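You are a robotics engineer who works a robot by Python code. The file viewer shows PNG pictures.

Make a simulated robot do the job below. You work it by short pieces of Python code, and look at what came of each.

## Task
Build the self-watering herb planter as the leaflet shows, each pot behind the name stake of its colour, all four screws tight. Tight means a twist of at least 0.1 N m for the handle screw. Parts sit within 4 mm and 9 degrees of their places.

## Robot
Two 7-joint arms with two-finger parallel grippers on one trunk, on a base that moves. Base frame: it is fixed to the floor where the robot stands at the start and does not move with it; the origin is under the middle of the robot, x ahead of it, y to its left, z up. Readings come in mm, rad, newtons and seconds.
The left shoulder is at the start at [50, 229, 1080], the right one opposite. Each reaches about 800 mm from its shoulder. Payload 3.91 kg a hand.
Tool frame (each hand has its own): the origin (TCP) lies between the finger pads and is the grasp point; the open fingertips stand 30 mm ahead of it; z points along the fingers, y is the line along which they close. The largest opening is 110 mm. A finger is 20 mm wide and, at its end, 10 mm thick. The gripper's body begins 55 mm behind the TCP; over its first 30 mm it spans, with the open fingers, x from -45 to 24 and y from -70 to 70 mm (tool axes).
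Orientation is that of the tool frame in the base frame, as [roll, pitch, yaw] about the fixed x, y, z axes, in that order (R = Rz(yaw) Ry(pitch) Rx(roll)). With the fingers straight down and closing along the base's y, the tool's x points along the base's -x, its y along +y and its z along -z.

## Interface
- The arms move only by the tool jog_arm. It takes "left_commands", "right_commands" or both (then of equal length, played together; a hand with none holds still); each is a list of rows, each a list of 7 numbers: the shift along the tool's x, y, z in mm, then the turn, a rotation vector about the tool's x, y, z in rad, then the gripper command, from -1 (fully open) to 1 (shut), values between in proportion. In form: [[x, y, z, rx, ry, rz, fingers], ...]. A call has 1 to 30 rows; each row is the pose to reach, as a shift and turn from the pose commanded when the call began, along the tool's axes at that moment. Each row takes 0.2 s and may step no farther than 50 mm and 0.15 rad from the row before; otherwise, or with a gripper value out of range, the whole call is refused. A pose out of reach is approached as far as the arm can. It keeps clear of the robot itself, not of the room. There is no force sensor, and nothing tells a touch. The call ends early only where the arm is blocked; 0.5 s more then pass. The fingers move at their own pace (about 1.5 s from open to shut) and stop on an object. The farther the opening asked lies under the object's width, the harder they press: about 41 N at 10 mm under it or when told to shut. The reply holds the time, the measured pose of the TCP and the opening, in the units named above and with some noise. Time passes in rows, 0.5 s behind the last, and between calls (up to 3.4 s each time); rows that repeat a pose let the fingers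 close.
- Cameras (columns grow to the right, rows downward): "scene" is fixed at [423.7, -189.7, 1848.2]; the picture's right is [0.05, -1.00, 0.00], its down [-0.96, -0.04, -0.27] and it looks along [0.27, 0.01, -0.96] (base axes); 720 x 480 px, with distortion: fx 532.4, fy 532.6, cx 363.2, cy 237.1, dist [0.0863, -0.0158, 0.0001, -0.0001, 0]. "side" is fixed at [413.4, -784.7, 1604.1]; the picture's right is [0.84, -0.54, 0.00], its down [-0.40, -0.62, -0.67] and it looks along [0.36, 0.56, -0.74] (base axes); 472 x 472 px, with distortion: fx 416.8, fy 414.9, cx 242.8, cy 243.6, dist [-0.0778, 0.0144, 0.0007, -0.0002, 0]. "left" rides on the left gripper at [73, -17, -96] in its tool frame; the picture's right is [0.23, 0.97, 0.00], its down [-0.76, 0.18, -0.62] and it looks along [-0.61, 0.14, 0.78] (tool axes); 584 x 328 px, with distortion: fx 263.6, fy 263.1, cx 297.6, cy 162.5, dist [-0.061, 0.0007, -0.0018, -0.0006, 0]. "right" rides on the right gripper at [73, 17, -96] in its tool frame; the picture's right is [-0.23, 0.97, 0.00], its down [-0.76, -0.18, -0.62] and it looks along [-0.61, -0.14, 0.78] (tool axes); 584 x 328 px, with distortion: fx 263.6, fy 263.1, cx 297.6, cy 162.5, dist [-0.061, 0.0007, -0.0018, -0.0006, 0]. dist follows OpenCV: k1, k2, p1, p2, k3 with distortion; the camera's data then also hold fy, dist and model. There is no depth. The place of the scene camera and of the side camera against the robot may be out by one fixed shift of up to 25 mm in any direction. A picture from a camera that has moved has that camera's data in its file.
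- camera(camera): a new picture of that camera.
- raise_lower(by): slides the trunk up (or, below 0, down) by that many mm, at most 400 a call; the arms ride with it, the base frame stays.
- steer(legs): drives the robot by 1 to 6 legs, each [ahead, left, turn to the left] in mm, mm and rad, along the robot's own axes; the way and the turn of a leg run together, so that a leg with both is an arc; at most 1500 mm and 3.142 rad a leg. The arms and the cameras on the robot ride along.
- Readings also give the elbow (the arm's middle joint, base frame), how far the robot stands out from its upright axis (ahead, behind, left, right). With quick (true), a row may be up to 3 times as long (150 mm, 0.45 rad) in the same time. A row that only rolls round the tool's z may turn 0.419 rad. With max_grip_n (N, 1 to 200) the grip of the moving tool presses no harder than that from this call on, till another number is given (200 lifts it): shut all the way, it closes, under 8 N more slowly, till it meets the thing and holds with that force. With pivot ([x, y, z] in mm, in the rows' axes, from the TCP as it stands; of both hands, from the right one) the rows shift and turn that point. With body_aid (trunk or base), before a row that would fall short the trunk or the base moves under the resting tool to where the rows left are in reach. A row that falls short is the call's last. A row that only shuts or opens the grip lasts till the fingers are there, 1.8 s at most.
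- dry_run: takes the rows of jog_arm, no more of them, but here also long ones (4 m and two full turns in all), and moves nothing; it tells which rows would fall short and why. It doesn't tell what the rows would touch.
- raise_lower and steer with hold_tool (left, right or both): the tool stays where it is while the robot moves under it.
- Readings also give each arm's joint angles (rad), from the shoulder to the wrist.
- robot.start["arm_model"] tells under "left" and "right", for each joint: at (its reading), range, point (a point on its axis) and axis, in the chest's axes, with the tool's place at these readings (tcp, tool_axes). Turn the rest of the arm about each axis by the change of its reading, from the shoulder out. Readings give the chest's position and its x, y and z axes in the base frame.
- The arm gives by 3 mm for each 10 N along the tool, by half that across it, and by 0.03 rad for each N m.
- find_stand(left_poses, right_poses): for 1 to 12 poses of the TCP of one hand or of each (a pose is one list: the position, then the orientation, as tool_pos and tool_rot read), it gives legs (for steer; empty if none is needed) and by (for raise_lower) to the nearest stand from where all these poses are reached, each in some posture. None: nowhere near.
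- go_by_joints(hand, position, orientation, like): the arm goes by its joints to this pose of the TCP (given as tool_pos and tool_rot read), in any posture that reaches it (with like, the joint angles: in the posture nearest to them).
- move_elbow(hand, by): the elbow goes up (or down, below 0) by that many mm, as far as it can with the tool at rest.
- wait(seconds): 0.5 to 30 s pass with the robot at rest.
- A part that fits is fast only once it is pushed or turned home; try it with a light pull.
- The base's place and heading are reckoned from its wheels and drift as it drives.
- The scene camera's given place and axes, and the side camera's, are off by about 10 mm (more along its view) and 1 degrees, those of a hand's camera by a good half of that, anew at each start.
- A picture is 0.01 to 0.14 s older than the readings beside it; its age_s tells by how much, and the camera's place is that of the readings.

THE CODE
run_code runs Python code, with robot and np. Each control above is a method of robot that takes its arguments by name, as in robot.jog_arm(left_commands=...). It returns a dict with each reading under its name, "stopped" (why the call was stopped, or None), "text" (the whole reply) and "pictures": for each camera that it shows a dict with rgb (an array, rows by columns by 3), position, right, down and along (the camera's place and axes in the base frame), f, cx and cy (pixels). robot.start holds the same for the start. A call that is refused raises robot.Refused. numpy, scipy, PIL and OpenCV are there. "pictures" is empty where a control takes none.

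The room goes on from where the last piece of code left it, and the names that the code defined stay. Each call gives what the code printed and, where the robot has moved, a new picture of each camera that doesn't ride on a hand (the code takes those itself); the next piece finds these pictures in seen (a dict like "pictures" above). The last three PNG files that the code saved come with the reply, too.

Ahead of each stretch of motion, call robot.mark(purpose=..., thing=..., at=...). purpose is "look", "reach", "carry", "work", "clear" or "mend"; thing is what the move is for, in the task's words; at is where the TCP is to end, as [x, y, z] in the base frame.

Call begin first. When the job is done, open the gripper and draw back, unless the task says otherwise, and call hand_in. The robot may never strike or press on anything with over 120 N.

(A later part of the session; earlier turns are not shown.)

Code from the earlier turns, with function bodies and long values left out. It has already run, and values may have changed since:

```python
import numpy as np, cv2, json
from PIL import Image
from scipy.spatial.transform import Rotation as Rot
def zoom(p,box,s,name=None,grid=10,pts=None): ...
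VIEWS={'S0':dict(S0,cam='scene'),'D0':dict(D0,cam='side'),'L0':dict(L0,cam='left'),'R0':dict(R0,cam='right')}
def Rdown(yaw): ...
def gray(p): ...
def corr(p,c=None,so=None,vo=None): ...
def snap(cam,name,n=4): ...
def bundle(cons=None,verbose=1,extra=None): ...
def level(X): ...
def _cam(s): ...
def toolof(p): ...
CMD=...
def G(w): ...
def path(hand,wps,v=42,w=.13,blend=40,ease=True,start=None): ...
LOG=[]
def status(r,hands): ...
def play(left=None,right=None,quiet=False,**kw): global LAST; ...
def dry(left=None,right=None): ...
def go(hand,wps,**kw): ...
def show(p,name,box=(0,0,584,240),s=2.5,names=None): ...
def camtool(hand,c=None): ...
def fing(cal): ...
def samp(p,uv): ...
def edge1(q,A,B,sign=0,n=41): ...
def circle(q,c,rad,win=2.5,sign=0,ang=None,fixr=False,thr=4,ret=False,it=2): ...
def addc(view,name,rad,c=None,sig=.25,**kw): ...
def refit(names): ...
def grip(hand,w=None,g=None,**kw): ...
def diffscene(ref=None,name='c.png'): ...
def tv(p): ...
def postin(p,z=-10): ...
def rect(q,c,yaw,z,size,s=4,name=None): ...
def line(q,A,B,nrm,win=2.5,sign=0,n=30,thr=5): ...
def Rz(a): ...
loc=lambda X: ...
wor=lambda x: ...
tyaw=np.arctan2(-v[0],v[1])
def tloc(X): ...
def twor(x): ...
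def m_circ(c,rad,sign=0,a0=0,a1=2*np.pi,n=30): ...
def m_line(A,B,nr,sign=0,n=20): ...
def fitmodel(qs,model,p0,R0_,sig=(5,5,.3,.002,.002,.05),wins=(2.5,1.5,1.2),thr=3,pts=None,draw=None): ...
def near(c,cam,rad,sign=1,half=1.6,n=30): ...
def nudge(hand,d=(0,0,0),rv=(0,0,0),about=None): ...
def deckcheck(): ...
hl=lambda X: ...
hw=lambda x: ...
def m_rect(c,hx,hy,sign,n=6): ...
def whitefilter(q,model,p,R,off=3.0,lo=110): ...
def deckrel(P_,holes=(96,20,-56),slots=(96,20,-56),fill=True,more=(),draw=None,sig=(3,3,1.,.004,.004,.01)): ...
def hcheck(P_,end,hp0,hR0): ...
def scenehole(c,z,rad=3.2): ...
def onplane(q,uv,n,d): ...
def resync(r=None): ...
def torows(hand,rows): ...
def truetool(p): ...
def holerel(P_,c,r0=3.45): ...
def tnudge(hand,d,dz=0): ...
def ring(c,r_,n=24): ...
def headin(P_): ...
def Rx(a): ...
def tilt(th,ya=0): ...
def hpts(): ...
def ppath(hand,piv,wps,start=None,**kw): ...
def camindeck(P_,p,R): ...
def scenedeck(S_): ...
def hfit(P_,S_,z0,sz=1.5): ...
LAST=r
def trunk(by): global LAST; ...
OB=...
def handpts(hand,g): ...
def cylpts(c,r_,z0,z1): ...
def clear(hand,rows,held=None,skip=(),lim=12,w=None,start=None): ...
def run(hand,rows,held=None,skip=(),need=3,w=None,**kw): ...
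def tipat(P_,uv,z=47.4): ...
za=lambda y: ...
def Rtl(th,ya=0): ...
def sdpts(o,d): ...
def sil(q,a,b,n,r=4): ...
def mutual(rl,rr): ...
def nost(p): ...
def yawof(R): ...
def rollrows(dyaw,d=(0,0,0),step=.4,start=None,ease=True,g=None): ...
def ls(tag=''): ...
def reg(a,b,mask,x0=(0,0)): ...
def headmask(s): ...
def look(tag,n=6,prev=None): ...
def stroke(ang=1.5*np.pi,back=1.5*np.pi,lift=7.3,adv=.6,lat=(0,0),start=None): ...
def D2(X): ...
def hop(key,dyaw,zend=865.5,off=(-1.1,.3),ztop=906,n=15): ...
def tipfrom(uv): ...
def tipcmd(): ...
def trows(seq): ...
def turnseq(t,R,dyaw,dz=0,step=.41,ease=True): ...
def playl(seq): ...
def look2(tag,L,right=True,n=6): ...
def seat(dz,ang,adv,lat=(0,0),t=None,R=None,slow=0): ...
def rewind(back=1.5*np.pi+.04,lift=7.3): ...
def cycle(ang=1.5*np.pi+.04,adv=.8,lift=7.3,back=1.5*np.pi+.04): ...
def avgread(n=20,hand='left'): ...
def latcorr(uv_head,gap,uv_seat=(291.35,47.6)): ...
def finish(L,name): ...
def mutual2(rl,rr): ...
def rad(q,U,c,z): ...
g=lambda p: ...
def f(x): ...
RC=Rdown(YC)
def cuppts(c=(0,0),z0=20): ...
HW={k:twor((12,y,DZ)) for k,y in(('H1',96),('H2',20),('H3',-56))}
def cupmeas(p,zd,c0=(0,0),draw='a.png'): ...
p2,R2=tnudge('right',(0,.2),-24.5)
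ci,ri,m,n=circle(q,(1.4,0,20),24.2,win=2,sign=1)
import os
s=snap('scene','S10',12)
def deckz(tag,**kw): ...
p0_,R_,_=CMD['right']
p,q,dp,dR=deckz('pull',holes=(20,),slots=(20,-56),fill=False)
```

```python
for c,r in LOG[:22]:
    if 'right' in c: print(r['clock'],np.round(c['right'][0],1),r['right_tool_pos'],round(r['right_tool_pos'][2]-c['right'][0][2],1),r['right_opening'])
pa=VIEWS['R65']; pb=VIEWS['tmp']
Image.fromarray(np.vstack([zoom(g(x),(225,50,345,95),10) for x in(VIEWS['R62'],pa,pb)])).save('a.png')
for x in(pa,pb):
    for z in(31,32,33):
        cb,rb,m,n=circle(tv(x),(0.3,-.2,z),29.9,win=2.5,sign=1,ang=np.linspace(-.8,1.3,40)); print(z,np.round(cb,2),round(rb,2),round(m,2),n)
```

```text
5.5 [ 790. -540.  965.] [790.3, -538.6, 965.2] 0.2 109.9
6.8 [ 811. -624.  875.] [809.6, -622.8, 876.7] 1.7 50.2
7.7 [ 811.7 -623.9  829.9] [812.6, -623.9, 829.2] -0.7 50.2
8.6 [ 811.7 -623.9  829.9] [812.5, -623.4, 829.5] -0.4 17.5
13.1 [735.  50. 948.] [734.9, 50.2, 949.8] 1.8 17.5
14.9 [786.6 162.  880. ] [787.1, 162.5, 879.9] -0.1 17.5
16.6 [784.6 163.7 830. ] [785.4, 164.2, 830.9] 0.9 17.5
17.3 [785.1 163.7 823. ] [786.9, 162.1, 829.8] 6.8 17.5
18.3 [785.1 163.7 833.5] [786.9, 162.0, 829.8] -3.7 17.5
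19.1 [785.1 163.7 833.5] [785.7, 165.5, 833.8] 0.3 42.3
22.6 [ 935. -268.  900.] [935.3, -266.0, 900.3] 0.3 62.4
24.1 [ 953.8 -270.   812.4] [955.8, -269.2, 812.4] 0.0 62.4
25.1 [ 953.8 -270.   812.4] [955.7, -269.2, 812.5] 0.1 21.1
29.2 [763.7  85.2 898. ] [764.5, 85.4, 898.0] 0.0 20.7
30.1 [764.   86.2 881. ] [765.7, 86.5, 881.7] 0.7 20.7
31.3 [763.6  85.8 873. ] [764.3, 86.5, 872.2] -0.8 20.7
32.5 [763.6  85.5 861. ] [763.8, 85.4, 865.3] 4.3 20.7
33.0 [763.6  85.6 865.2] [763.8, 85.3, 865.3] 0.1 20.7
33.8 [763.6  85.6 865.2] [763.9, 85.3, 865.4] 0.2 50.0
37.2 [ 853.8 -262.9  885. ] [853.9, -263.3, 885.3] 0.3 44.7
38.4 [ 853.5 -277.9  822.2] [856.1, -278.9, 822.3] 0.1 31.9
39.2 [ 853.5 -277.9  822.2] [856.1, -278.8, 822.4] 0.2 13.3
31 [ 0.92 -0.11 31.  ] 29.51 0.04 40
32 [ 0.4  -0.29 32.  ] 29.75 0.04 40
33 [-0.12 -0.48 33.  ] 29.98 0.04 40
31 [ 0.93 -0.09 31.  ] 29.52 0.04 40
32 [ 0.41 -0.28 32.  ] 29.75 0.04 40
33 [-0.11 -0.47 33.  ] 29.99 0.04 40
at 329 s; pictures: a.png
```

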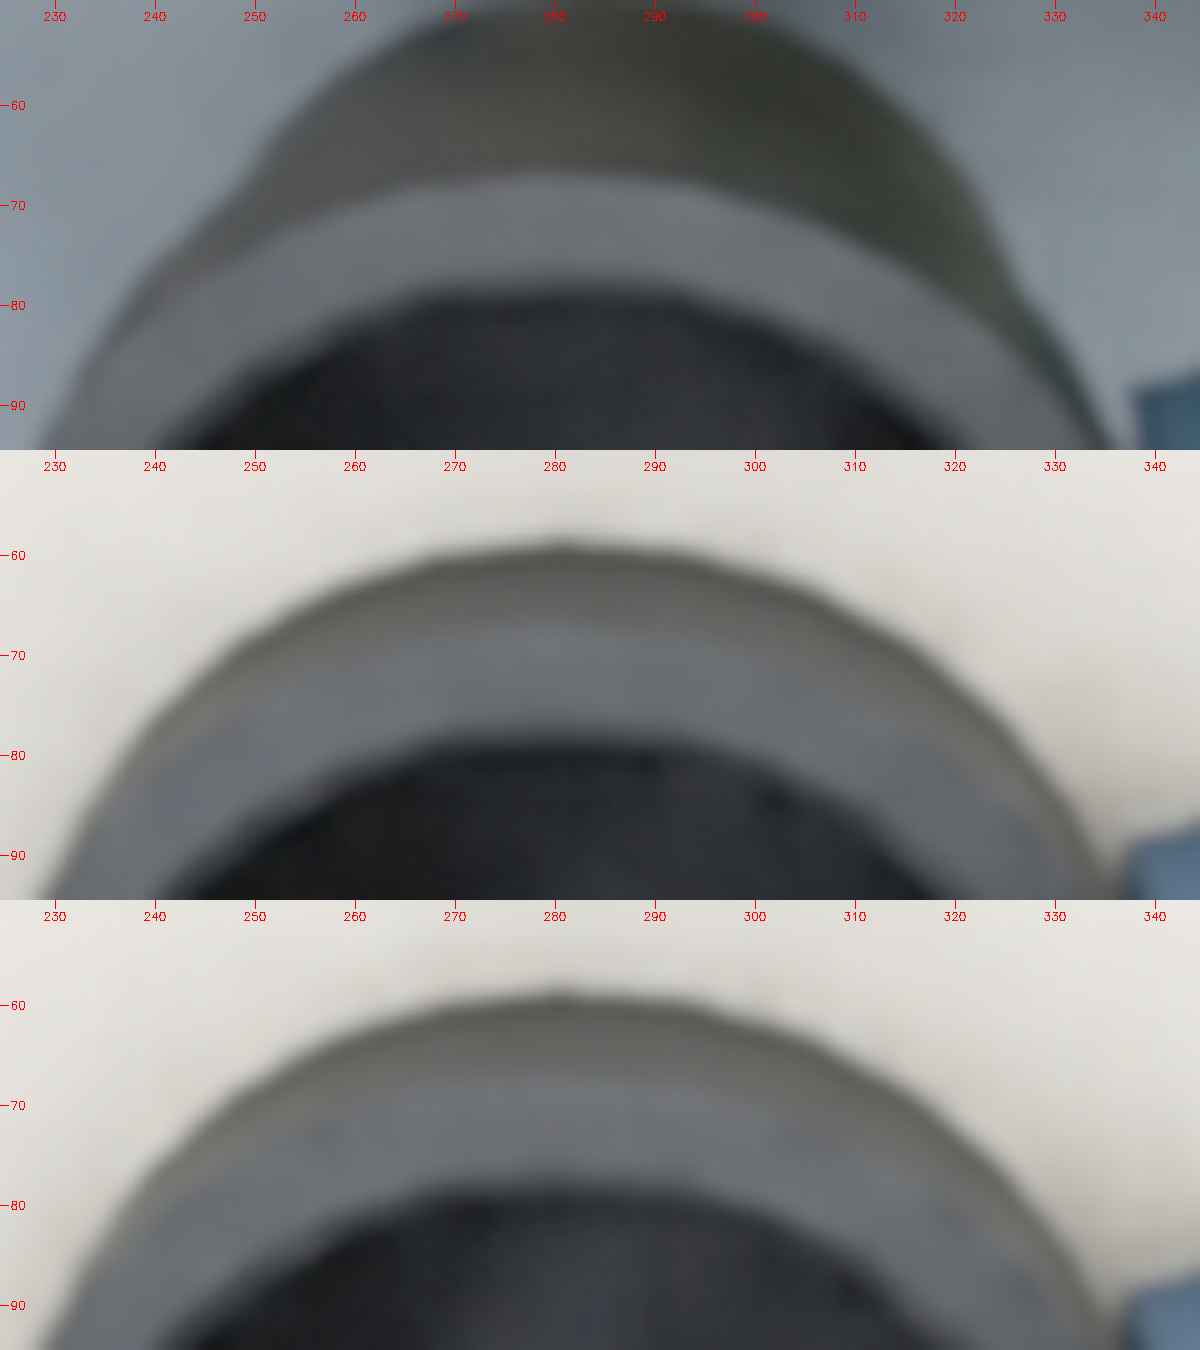

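```python
seatz=878.0   # commanded height at which the collar just touches
P0=p0_.copy(); P0[2]=0
def zr(zs): return [(P0+[0,0,z],R_,1.) for z in zs]
robot.mark(purpose='work',thing='wick cup',at=list(map(float,P0+[0,0,seatz-9])))
play(right=zr([890,899,899,890,881,875,seatz-9,seatz-9]))
p,q,dp,dR=deckz('press',holes=(20,),slots=(20,-56),fill=False); print('deck',np.round(dp+dR@np.array([12,-56,0]),2),'inner',np.round(circle(q,(1.4,0,20),24.2,win=2,sign=1)[0],2))
play(right=zr([seatz-2,seatz+1.7]))
p,q,dp,dR=deckz('pull',holes=(20,),slots=(20,-56),fill=False); print('deck',np.round(dp+dR@np.array([12,-56,0]),2),'inner',np.round(circle(q,(1.4,0,20),24.2,win=2,sign=1)[0],2))
```

```text
right t 330.3 pos [764.2  46.9 878.4] err [ 1.5 -0.1  9.4] rot err [-0.003  0.001  0.001] open 58.5 q [ 1.33  0.17 -1.86  1.42 -1.77  1.22 -0.79] elb [ 744. -230. 1176.] chest z 1255.9
deck [ 0.23 -0.79 33.22] inner [ 1.52 -0.1  20.  ]
right t 331.0 pos [764.   46.3 880.2] err [ 1.3 -0.7  0.5] rot err [ 0.001 -0.001  0.002] open 58.5 q [ 1.33  0.18 -1.86  1.44 -1.77  1.22 -0.78] elb [ 745. -233. 1176.] chest z 1252.9
deck [ 0.84  0.11 33.98] inner [ 1.52 -0.09 20.  ]
at 331 s; pictures: scene, side
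```

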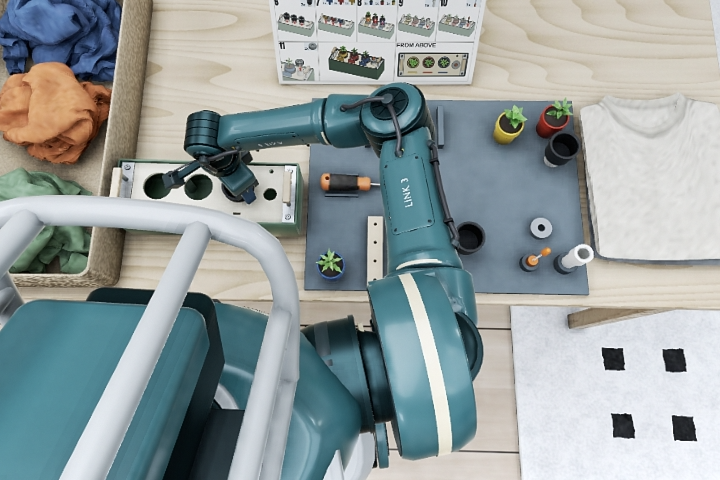

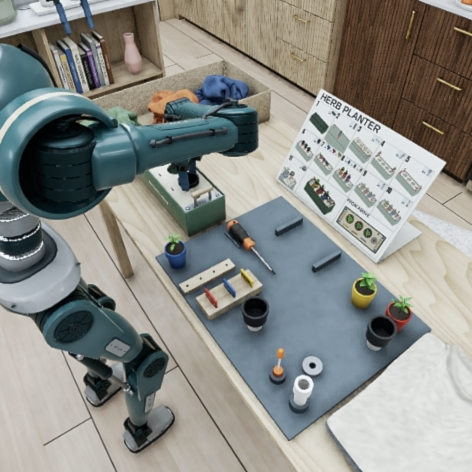

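```python
robot.mark(purpose='clear',thing='wick cup',at=list(map(float,P0+[0,0,seatz])))
play(right=zr([seatz]),quiet=True)
grip('right',76,quiet=True)
OB['cupH3']=('c',HW['H3'][:2],30,859.5)
sd_=snap('side','D11',8); sc=snap('scene','S11',8)
for nm,P_ in(('side',sd_),('scene',sc),('side9',VIEWS['D9']),('scene9',VIEWS['S9'])):
    q=corr(P_)
    for k,c0 in(('cup1',(727.8,-123.2)),('cup2',(690,-394)),('cup3',(878,-580))):
        if k=='cup1' and '9' not in nm: continue
        try:
            c,r_,m,n=circle(q,(c0[0],c0[1],839.5),24.3,win=5,sign=1,it=3); print(nm,k,np.round(c,1),round(r_,1),round(m,2),n)
        except Exception as e: print(nm,k,e)
```

```text
side cup2 [ 689.5 -395.2  839.5] 24.5 0.12 60
side cup3 [ 883.7 -582.2  839.5] 24.2 0.12 60
scene cup2 [ 689.2 -395.7  839.5] 24.9 0.24 60
scene cup3 [ 883.4 -582.6  839.5] 24.6 0.21 60
side9 cup1 [ 729.2 -124.8  839.5] 24.0 0.15 60
side9 cup2 [ 689.4 -395.2  839.5] 24.5 0.1 60
side9 cup3 [ 883.8 -582.3  839.5] 24.2 0.11 60
scene9 cup1 [ 729.1 -125.9  839.5] 25.4 0.18 60
scene9 cup2 [ 688.9 -396.1  839.5] 25.4 0.08 27
scene9 cup3 [ 881.2 -578.   839.5] 29.3 0.33 31
at 332 s; pictures: scene, side
```

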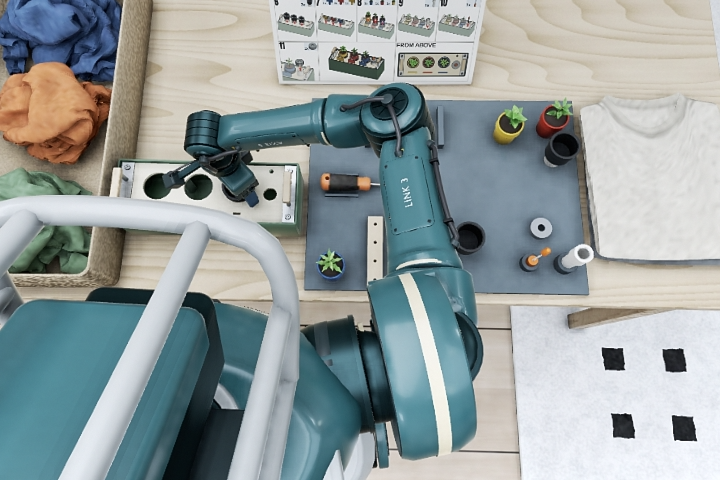

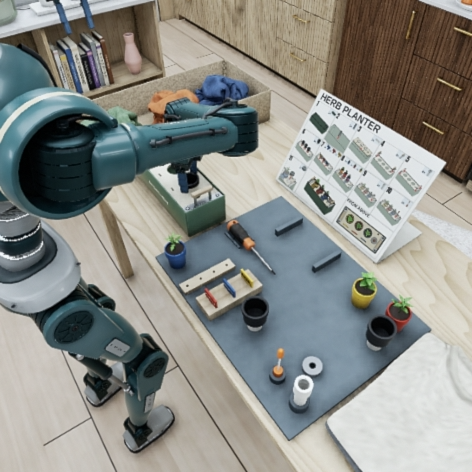

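```python
OB['cup3']=('c',[883.5,-582.3],30,840); OB['cup2']=('c',[689.3,-395.3],30,840)
def reach(xy,gz,R,w,ztop=935,up=None,thing='',v=42,need=4,skip=(),zpre=None,wlift=None,mid=None):
    p_,R_,g_=CMD['right']; zpre=zpre or gz+45
    wps=[([p_[0],p_[1],max(ztop,p_[2]+30)],R_,g_ if wlift is None else G(wlift))]+(mid or [])+[([xy[0],xy[1],zpre],R,G(w)),([xy[0],xy[1],gz],R,G(w))]
    rows=path('right',wps,v=[28]+[v]*(len(wps)-2)+[20],blend=28)
    robot.mark(purpose='reach',thing=thing,at=list(map(float,rows[-1][0])))
    return run('right',rows,need=need,skip=skip)
def rimmeas(name,draw='a.png'):
    p=snap('right',name); q=tv(p)
    c,r_,m,n,U=circle(q,(1,0,20),24.2,win=5,sign=1,ret=True,it=3); print('inner',np.round(c,2),round(r_,2),round(m,2),n)
    zoom(g(p),(150,0,420,210),3,draw,pts=U); return c,r_
reach((688.3,-396.0),858.8,RC,78,ztop=940,thing='wick cup',zpre=910)
c,r_=rimmeas('R66')
```

```text
clearance right {'tank': (-2.9, 0), 'barR': (10.2, 6), 'cup2': (7.8, 16), 'cupH3': (6.4, 0)} rows 17
Traceback (most recent call last):
  File "code149", line 12, in <module>
    reach((688.3,-396.0),858.8,RC,78,ztop=940,thing='wick cup',zpre=910)
    ~~~~~^^^^^^^^^^^^^^^^^^^^^^^^^^^^^^^^^^^^^^^^^^^^^^^^^^^^^^^^^^^^^^^
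  File "code149", line 7, in reach
    return run('right',rows,need=need,skip=skip)
  File "code81", line 34, in run
    c=clear(hand,rows,held,skip,w=w); assert c>=need,'too close'
                                             ^^^^^^^
AssertionError: too close
at 332 s; pictures: none, as the robot has not moved
```

```python
OB['tank']=('b',twor((0,0,0)),tyaw,(62,171),846.5)
for n,cc,hh in(('rimF',(-60.3,0,0),(1.8,171)),('rimB',(60.3,0,0),(1.8,171)),('rimL',(0,168.7,0),(62,2)),('rimR',(0,-168.7,0),(62,2))): OB[n]=('b',twor(cc),tyaw,hh,854)
reach((688.3,-396.0),858.8,RC,78,ztop=945,thing='wick cup',zpre=915,need=3)
c,r_=rimmeas('R66')
```

```text
clearance right {'tank': (4.7, 0), 'cup2': (7.8, 16), 'cupH3': (6.4, 0), 'rimB': (6.9, 0)} rows 17
right t 336.0 pos [ 689.9 -396.3  859.7] err [ 1.6 -0.3  0.9] rot err [ 0.002 -0.002 -0.   ] open 78.1 q [ 1.34  1.58 -2.12  2.09 -2.03  0.91 -1.44] elb [ 536. -567. 1241.] chest z 1252.6
inner [ 1.14  0.03 20.  ] 24.63 0.15 60
at 336 s; pictures: scene, side, a.png
```

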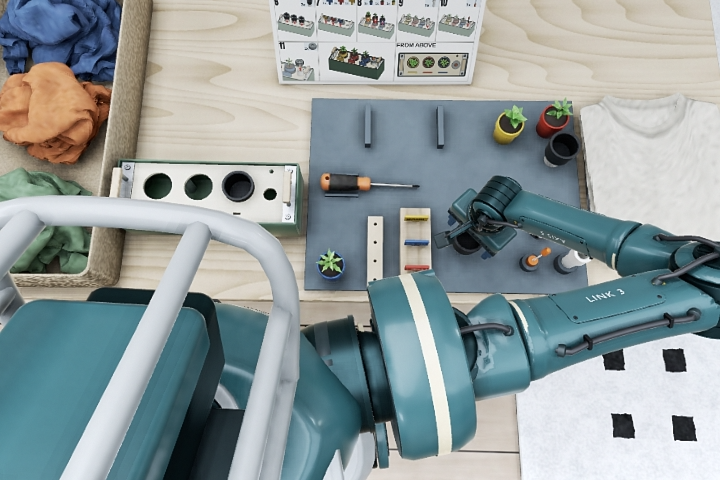

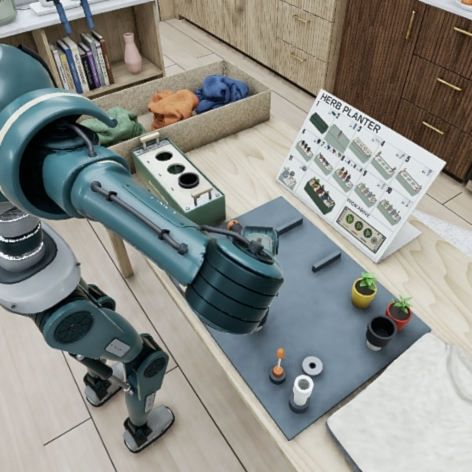

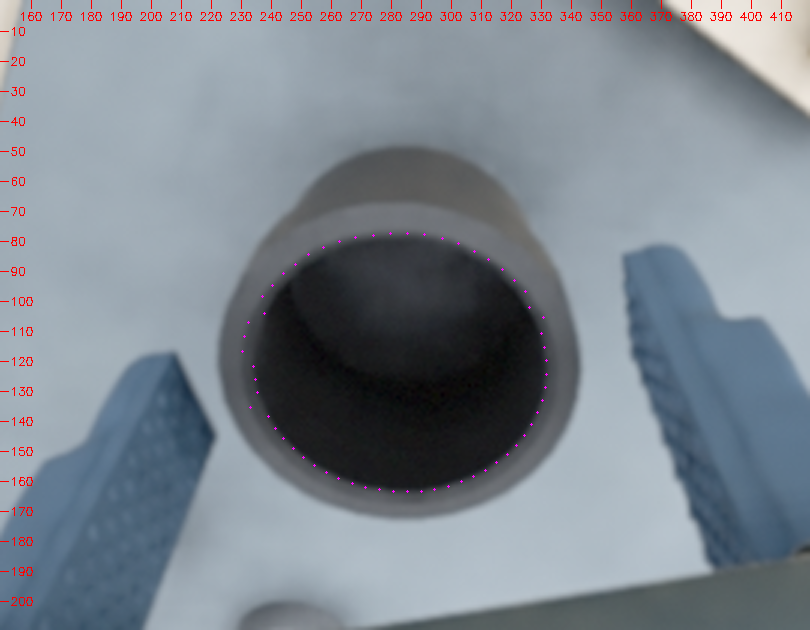

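```python
q=tv(VIEWS['R66']); co,ro,m,n=circle(q,(0,0,20),30.2,win=2,ang=np.r_[np.linspace(-1.0,1.0,25),np.linspace(1.5,4.7,30)]); print(co,ro,m,n)
dz=np.clip((ro/29.9-1)*115,-2,2); print(dz)
p2,R2=tnudge('right',(0,0),dz)
play(right=[(p2,R2,G(68))],quiet=True); grip('right',g=1.0,max_grip_n=25)
assert 57<LAST['right_opening']<60
OB.pop('cup2')
def carry(xy,zend,R,held,w,thing,zup=935,ztop=1003,ymid=-130,skip=('table','tank'),need=7,v=42):
    p_,R_,_=CMD['right']; xy=np.array(xy,float); s=(ymid-p_[1])/(xy[1]-p_[1]); m=p_[:2]+(xy-p_[:2])*s
    Rm=R_@Rot.from_rotvec(s*Rot.from_matrix(R_.T@R).as_rotvec()).as_matrix()
    rows=path('right',[([p_[0],p_[1],zup],R_),([m[0],m[1],ztop],Rm),([xy[0],xy[1],ztop],R),([xy[0],xy[1],zend],R)],v=[30,v,v,24],blend=32)
    robot.mark(purpose='carry',thing=thing,at=list(map(float,rows[-1][0])))
    return run('right',rows,held=held,w=w,skip=skip,need=need)
h=HW['H2']
carry((h[0]-1.8,h[1]),912,RC,cuppts(),59,'wick cup')
p=snap('right','R67',6)
dp,dR=deckrel(p,holes=(96,),slots=(96,20,-56),fill=False); hh=dp+dR@np.array([12,20,0]); print('hole in tool',hh)
c,ch_=cupmeas(p,hh[2])
```

```text
[-0.13137682 -0.29182214 20.        ] 30.282173507061653 0.06005113064435541 54
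1.469898104083277
right t 337.8 pos [ 689.7 -396.8  861.2] err [ 1.4 -0.8  0.9] rot err [ 0.    -0.003 -0.   ] open 57.5 q [ 1.35  1.58 -2.12  2.1  -2.02  0.92 -1.44] elb [ 535. -573. 1240.] chest z 1252.6
  clearance right {} rows 20
right t 342.2 pos [762.6 123.7 913.4] err [1.7 0.6 1.4] rot err [ 0.002 -0.     0.002] open 57.5 q [ 1.37 -0.05 -1.79  1.2  -1.69  1.3  -0.83] elb [ 733. -164. 1185.] chest z 1250.6
  fit n 42 med px 0.19 sd [0.1  0.16 0.44] [0.0037 0.0038 0.0019]
  tool in deck frame [12.7  19.51 66.65] turn [ 0.0011  0.001  -0.8118] | by readings [11.91 18.21 67.01] [ 4.000e-04  1.200e-03 -8.138e-01]
hole in tool [ 0.74494178 -0.21086921 66.65001077]
rim [ 1.44 -0.06 20.  ] 29.83 0.36 35
inner [ 2.83  0.   20.  ] 24.12 0.18 60
hole [ 0.47 -0.16 66.65] 27.14 0.03 40
hole fix r [1.240e+00 5.000e-02 6.665e+01] 0.1 40
at 342 s; pictures: scene, side, a.png
```

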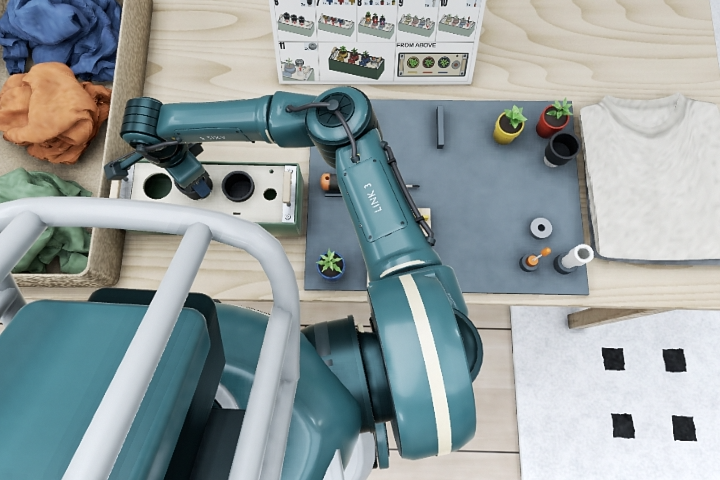

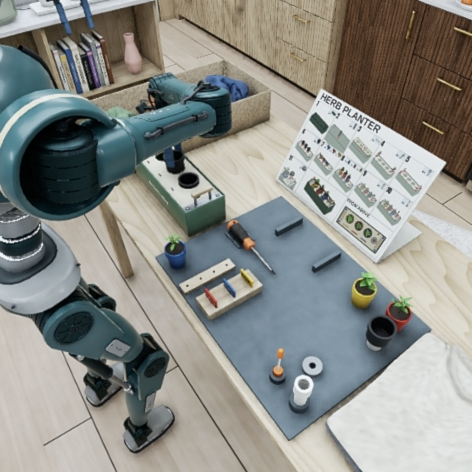

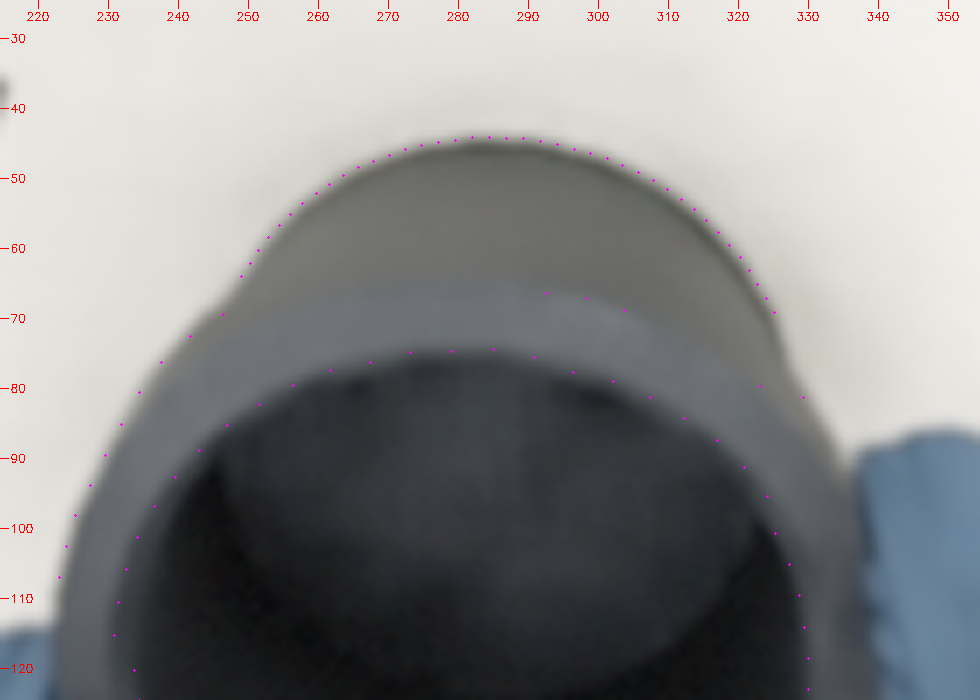

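```python
def lower_cup(corr_xy,zd,y0,others,name):
    p2,R2=tnudge('right',corr_xy,-3); rows=[(p2,R2,1.),(p2+[0,0,-4],R2,1.),(p2+[0,0,-7.5],R2,1.),(p2+[0,0,-10],R2,1.)]
    robot.mark(purpose='carry',thing='wick cup',at=list(map(float,p2+[0,0,-(zd-33.2)])))
    play(right=rows)
    p,q,dp,dR=deckz('',**others); h1=dp+dR@np.array([12,y0,0]); ci=circle(q,(2,0,20),24.2,win=2.5,sign=1)[0]; print('deck',np.round(h1,2),'inner',np.round(ci,2))
    if h1[2]>zd-11.5: print('NOT FREE'); return False
    p2,R2=tnudge('right',(0,0),-(h1[2]-33.2)-3.5); go('right',[(p2,R2)],v=9)
    p,q,dp,dR=deckz('',**others); h2=dp+dR@np.array([12,y0,0]); ci=circle(q,(2,0,20),24.2,win=2.5,sign=1)[0]; print('deck',np.round(h2,2),'inner',np.round(ci,2))
    cb,rb,m,n=circle(q,(h2[0],h2[1],h2[2]),29.9,win=2.5,sign=1,ang=np.linspace(-.8,1.3,40)); print('collar edge at deck level',np.round(cb,2),round(rb,2))
    zoom(g(p),(130,0,440,210),3,'a.png')
    return abs(h2[2]-33.2)<1.8
ok=lower_cup((-.7,-.25),hh[2],20,dict(holes=(96,),slots=(96,20,-56),fill=False),'cup2')
if ok:
    p_,R_,_=CMD['right']; robot.mark(purpose='clear',thing='wick cup',at=list(map(float,p_+[0,0,3.5])))
    play(right=[(p_+[0,0,3.5],R_,1.),(p_+[0,0,3.5],R_,G(76))]); OB['cupH2']=('c',HW['H2'][:2],30,859.5)
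```

```text
right t 343.5 pos [762.  121.7 901.7] err [ 0.8 -0.8  2.7] rot err [ 0.003 -0.003  0.001] open 57.5 q [ 1.35 -0.05 -1.8   1.17 -1.7   1.28 -0.84] elb [ 729. -163. 1177.] chest z 1250.6
deck [ 1.52 -0.54 54.81] inner [ 2.72 -0.02 20.  ]
right t 344.5 pos [764.8 122.4 878.9] err [ 3.6 -0.1  5. ] rot err [-0.     0.     0.002] open 57.5 q [ 1.31 -0.07 -1.82  1.12 -1.72  1.25 -0.86] elb [ 724. -161. 1167.] chest z 1250.9
deck [ 1.07 -0.7  32.9 ] inner [ 2.85 -0.07 20.  ]
collar edge at deck level [ 1.27 -0.33 32.9 ] 29.72
right t 345.6 pos [764.6 122.5 878.8] err [3.4 0.  1.4] rot err [-0.     0.     0.002] open 76.5 q [ 1.31 -0.07 -1.82  1.12 -1.72  1.25 -0.86] elb [ 725. -158. 1166.] chest z 1249.7
at 346 s; pictures: scene, side, a.png
```

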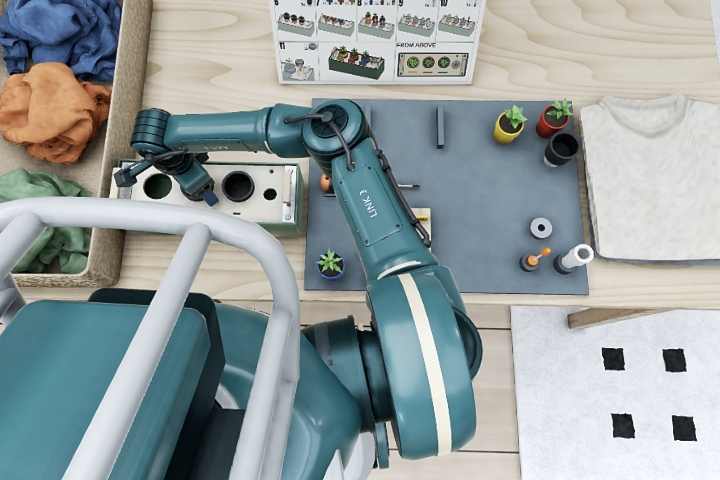

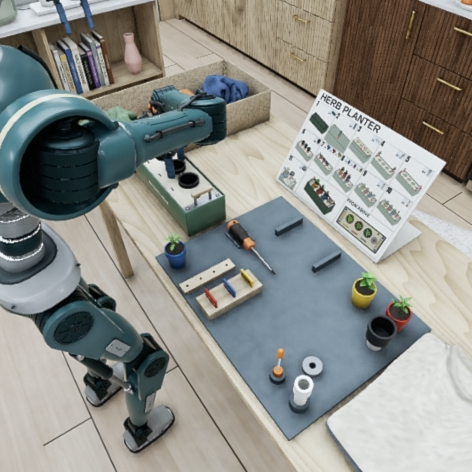

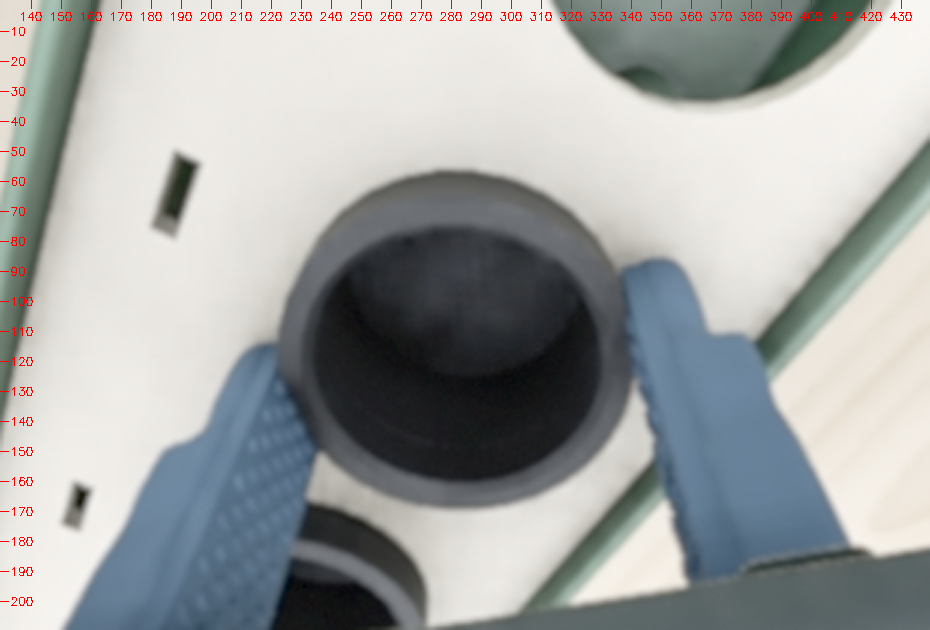

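```python
R3=Rdown(-.25)
reach((882.3,-583.0),859.8,R3,78,ztop=945,thing='wick cup',zpre=925,need=3,v=45)
c,r_=rimmeas('R68')
q=tv(VIEWS['R68']); co,ro,m,n=circle(q,(c[0]-1.3,c[1],20),30.,win=2,ang=np.r_[np.linspace(-1.0,1.0,25),np.linspace(1.5,4.7,30)]); print(co,ro,m,n)
Image.fromarray(cv2.resize(VIEWS['R68']['rgb'],None,fx=2,fy=2,interpolation=cv2.INTER_CUBIC)).save('b.png')
```

```text
clearance right {'tank': (4.0, 0), 'cup3': (8.0, 21), 'rimB': (6.2, 0), 'cupH2': (6.5, 0)} rows 23
Traceback (most recent call last):
  File "code153", line 2, in <module>
    reach((882.3,-583.0),859.8,R3,78,ztop=945,thing='wick cup',zpre=925,need=3,v=45)
    ~~~~~^^^^^^^^^^^^^^^^^^^^^^^^^^^^^^^^^^^^^^^^^^^^^^^^^^^^^^^^^^^^^^^^^^^^^^^^^^^
  File "code149", line 7, in reach
    return run('right',rows,need=need,skip=skip)
  File "code81", line 36, in run
    assert 'every row' in r['text'],r['text']
           ^^^^^^^^^^^^^^^^^^^^^^^^
AssertionError: right hand would fall short: row 22, 23 (row 22: joint 7 at its end (1 is at the shoulder); short by 14.0 mm and 0.0 rad; another posture of the arm reaches the last pose; with body_aid the robot looks for a place from which the rows are in reach)
at 346 s; pictures: scene, side
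```

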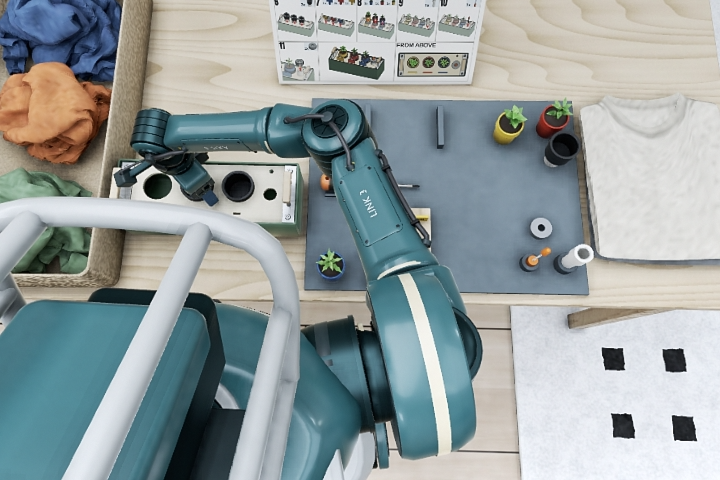

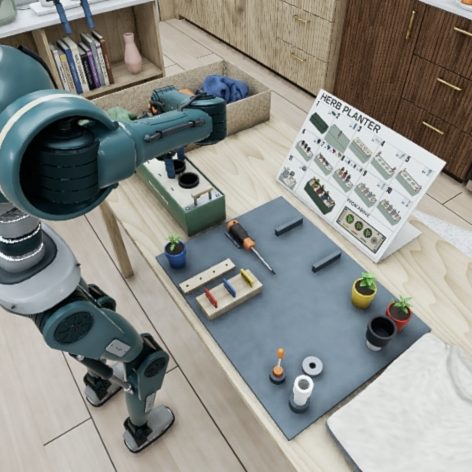

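```python
R3=Rdown(-2.5)
reach((882.3,-583.0),859.8,R3,78,ztop=945,thing='wick cup',zpre=925,need=3,v=45)
c,r_=rimmeas('R68')
q=tv(VIEWS['R68']); co,ro,m,n=circle(q,(c[0]-1.3,c[1],20),30.,win=2,ang=np.r_[np.linspace(-1.0,1.0,25),np.linspace(1.5,4.7,30)]); print(co,ro,m,n)
Image.fromarray(cv2.resize(VIEWS['R68']['rgb'],None,fx=2,fy=2,interpolation=cv2.INTER_CUBIC)).save('b.png')
```

```text
clearance right {'tank': (4.0, 0), 'cup3': (8.9, 22), 'rimB': (6.2, 0), 'cupH2': (6.5, 0)} rows 23
right t 350.6 pos [ 883.7 -584.6  860.9] err [ 1.4 -1.6  1.1] rot err [ 0.006 -0.002  0.   ] open 78.3 q [ 1.22  1.2  -1.88  0.83 -1.2   1.02 -0.84] elb [ 634. -514. 1202.] chest z 1250.1
inner [ 0.54 -3.42 20.  ] 24.46 0.14 60
[-0.79646614 -3.66339859 20.        ] 30.05731501569512 0.058755566806439674 54
at 351 s; pictures: scene, side, a.png, b.png
```

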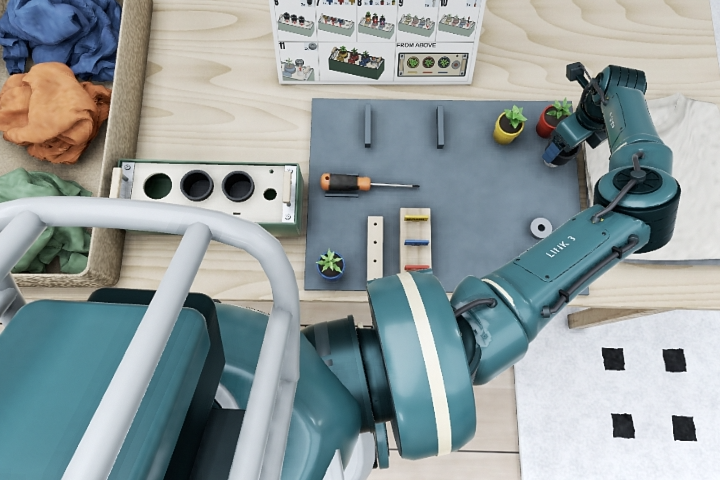

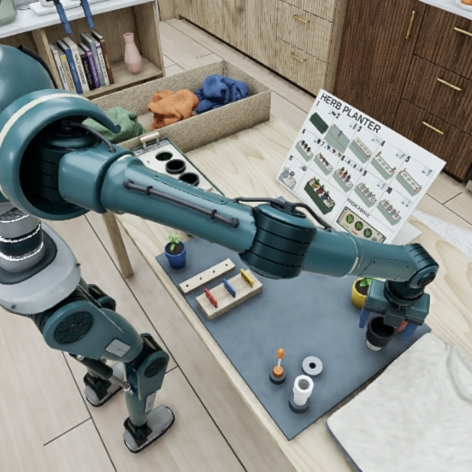

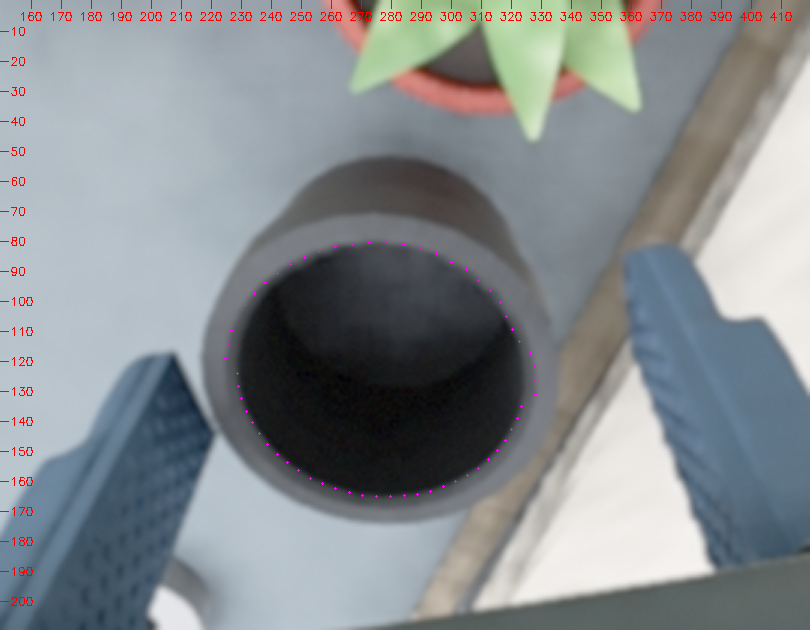

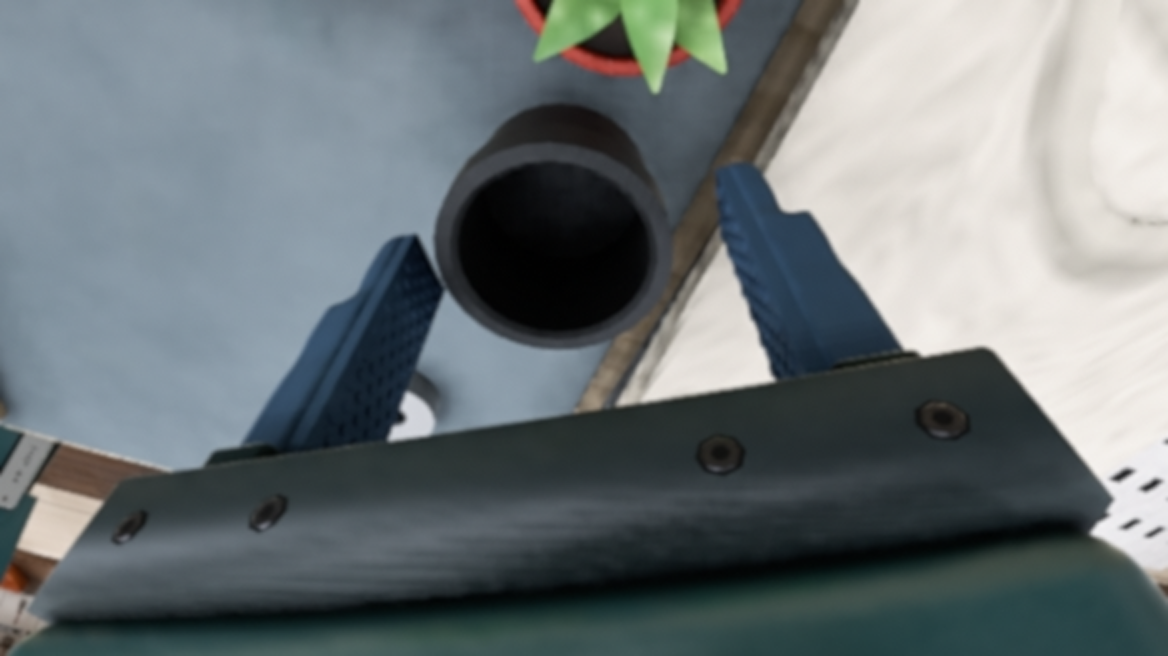

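```python
p2,R2=tnudge('right',(-.8,-3.4),.4)
robot.mark(purpose='reach',thing='wick cup',at=list(map(float,p2)))
play(right=[(p2,R2,G(70))],quiet=True); grip('right',g=1.0,max_grip_n=25)
assert 57<LAST['right_opening']<60
OB.pop('cup3')
h=HW['H1']
carry((h[0]-1.6,h[1]),912,RC,cuppts(),59,'wick cup',zup=975,v=45)
p=snap('right','R69',6)
dp,dR=deckrel(p,holes=(),slots=(96,20),fill=False,more=m_circ((12,96,0),27.0,1,n=40) if False else ()); hh=dp+dR@np.array([12,96,0]); print('hole in tool',hh)
c,ch_=cupmeas(p,hh[2]); zoom(g(p),(130,0,440,210),3,'b.png')
```

```text
right t 352.3 pos [ 883.  -581.5  860.4] err [ 3.4 -0.7  0.2] rot err [ 0.006 -0.002  0.   ] open 58.4 q [ 1.23  1.21 -1.88  0.86 -1.22  1.02 -0.83] elb [ 634. -517. 1203.] chest z 1250.1
  clearance right {} rows 27
right t 358.1 pos [760.9 198.6 912.5] err [ 2.  -0.5  0.5] rot err [ 0.003 -0.001 -0.   ] open 58.4 q [ 1.32 -0.36 -1.78  0.72 -1.64  1.32 -1.  ] elb [ 683.  -80. 1178.] chest z 1253.9
  fit n 36 med px 0.17 sd [0.21 0.35 0.52] [0.0039 0.004  0.0023]
  tool in deck frame [13.13 95.58 66.99] turn [ 2.800e-03  7.000e-04 -8.112e-01] | by readings [13.26 94.25 66.76] [ 2.700e-03  4.000e-04 -8.119e-01]
hole in tool [ 0.97001487 -0.67723375 66.98720441]
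rim [ 0.36 -0.44 20.  ] 29.82 0.17 44
inner [ 1.73 -0.03 20.  ] 24.24 0.17 60
hole [ 0.86 -0.46 66.99] 26.99 0.03 40
hole fix r [ 1.46 -0.28 66.99] 0.06 40
at 358 s; pictures: scene, side, a.png, b.png
```

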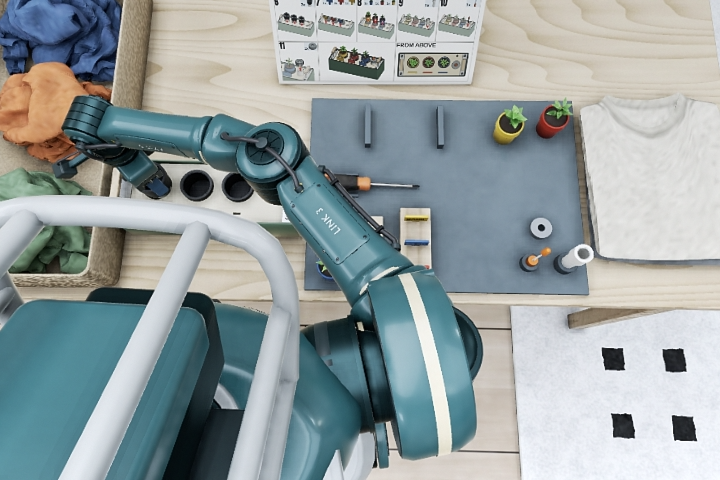

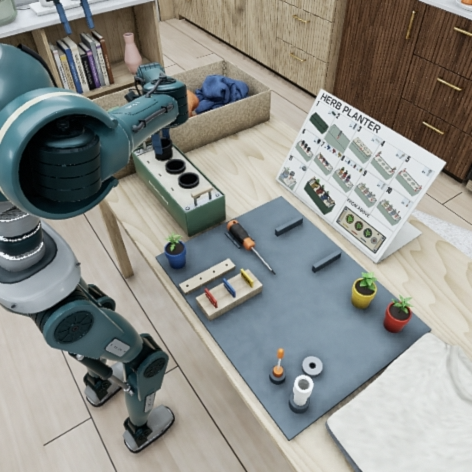

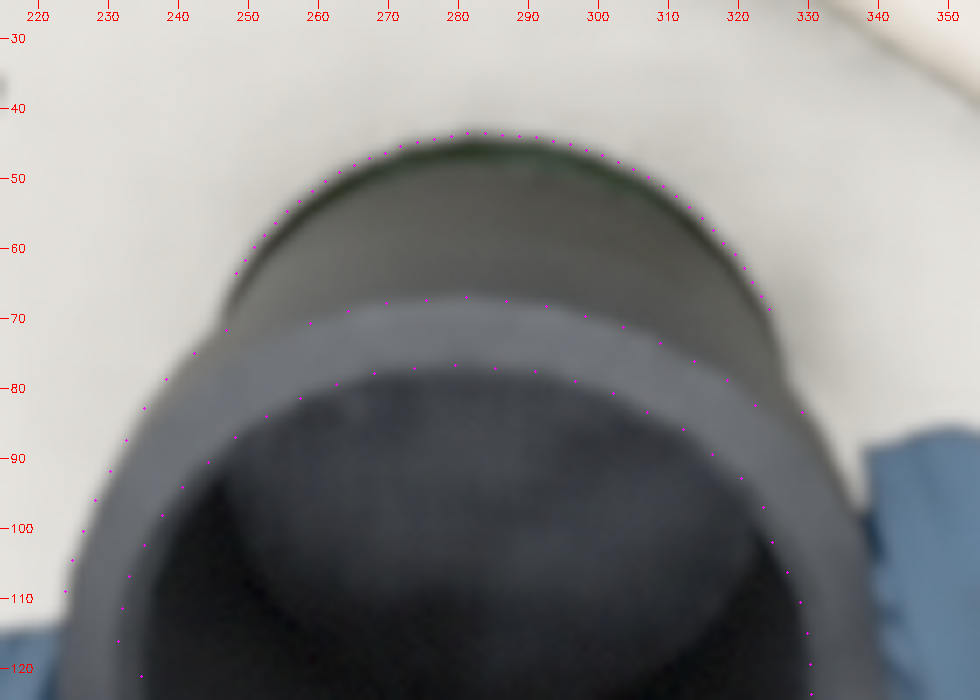

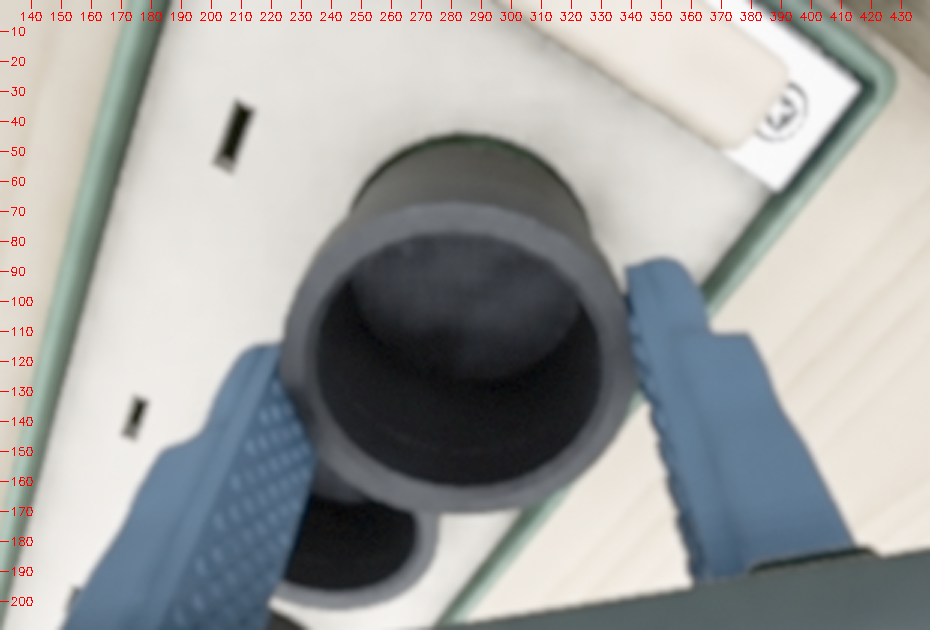

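```python
p_,R_,_=CMD['right']; dry(right=[(p_+[0,0,-40],R_,1.)]); clear('right',[(p_+[0,0,-34],R_,G(76))],lim=15)
ok=lower_cup((.45,-.5),hh[2],96,dict(holes=(),slots=(96,20),fill=False),'cup3')
if ok:
    p_,R_,_=CMD['right']; robot.mark(purpose='clear',thing='wick cup',at=list(map(float,p_+[0,0,3.5])))
    play(right=[(p_+[0,0,3.5],R_,1.),(p_+[0,0,3.5],R_,G(74))]); OB['cupH1']=('c',HW['H1'][:2],30,859.5)
sd_=snap('side','D12',8); sc=snap('scene','S12',8)
zoom(sd_,(190,255,270,325),12,'b.png'); zoom(sc,(390,200,440,280),12,'c.png')
```

```text
DRY every row is in reach
  clearance right {'tank': (1.5, 0), 'barL': (12.2, 0), 'rimB': (6.3, 0)} rows 1
right t 359.1 pos [761.  197.7 899.1] err [ 2.8 -1.4  0.1] rot err [ 0.001  0.    -0.   ] open 58.4 q [ 1.29 -0.37 -1.79  0.68 -1.65  1.3  -1.01] elb [ 675.  -80. 1169.] chest z 1253.9
deck [ 0.76  0.15 52.28] inner [ 1.72 -0.06 20.  ]
right t 360.1 pos [759.8 198.7 880. ] err [ 1.6 -0.4  3.6] rot err [ 0.001  0.    -0.   ] open 58.4 q [ 1.24 -0.41 -1.8   0.6  -1.66  1.27 -1.06] elb [ 664.  -72. 1159.] chest z 1254.0
deck [ 0.78  0.04 32.98] inner [ 1.71 -0.07 20.  ]
collar edge at deck level [-0.17 -0.41 32.98] 29.92
right t 360.8 pos [760.6 198.8 880.9] err [ 2.4 -0.3  1. ] rot err [-0.     0.003  0.001] open 74.4 q [ 1.25 -0.4  -1.8   0.61 -1.66  1.27 -1.05] elb [ 664.  -74. 1160.] chest z 1253.9
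at 361 s; pictures: scene, side, a.png, b.png, c.png
```

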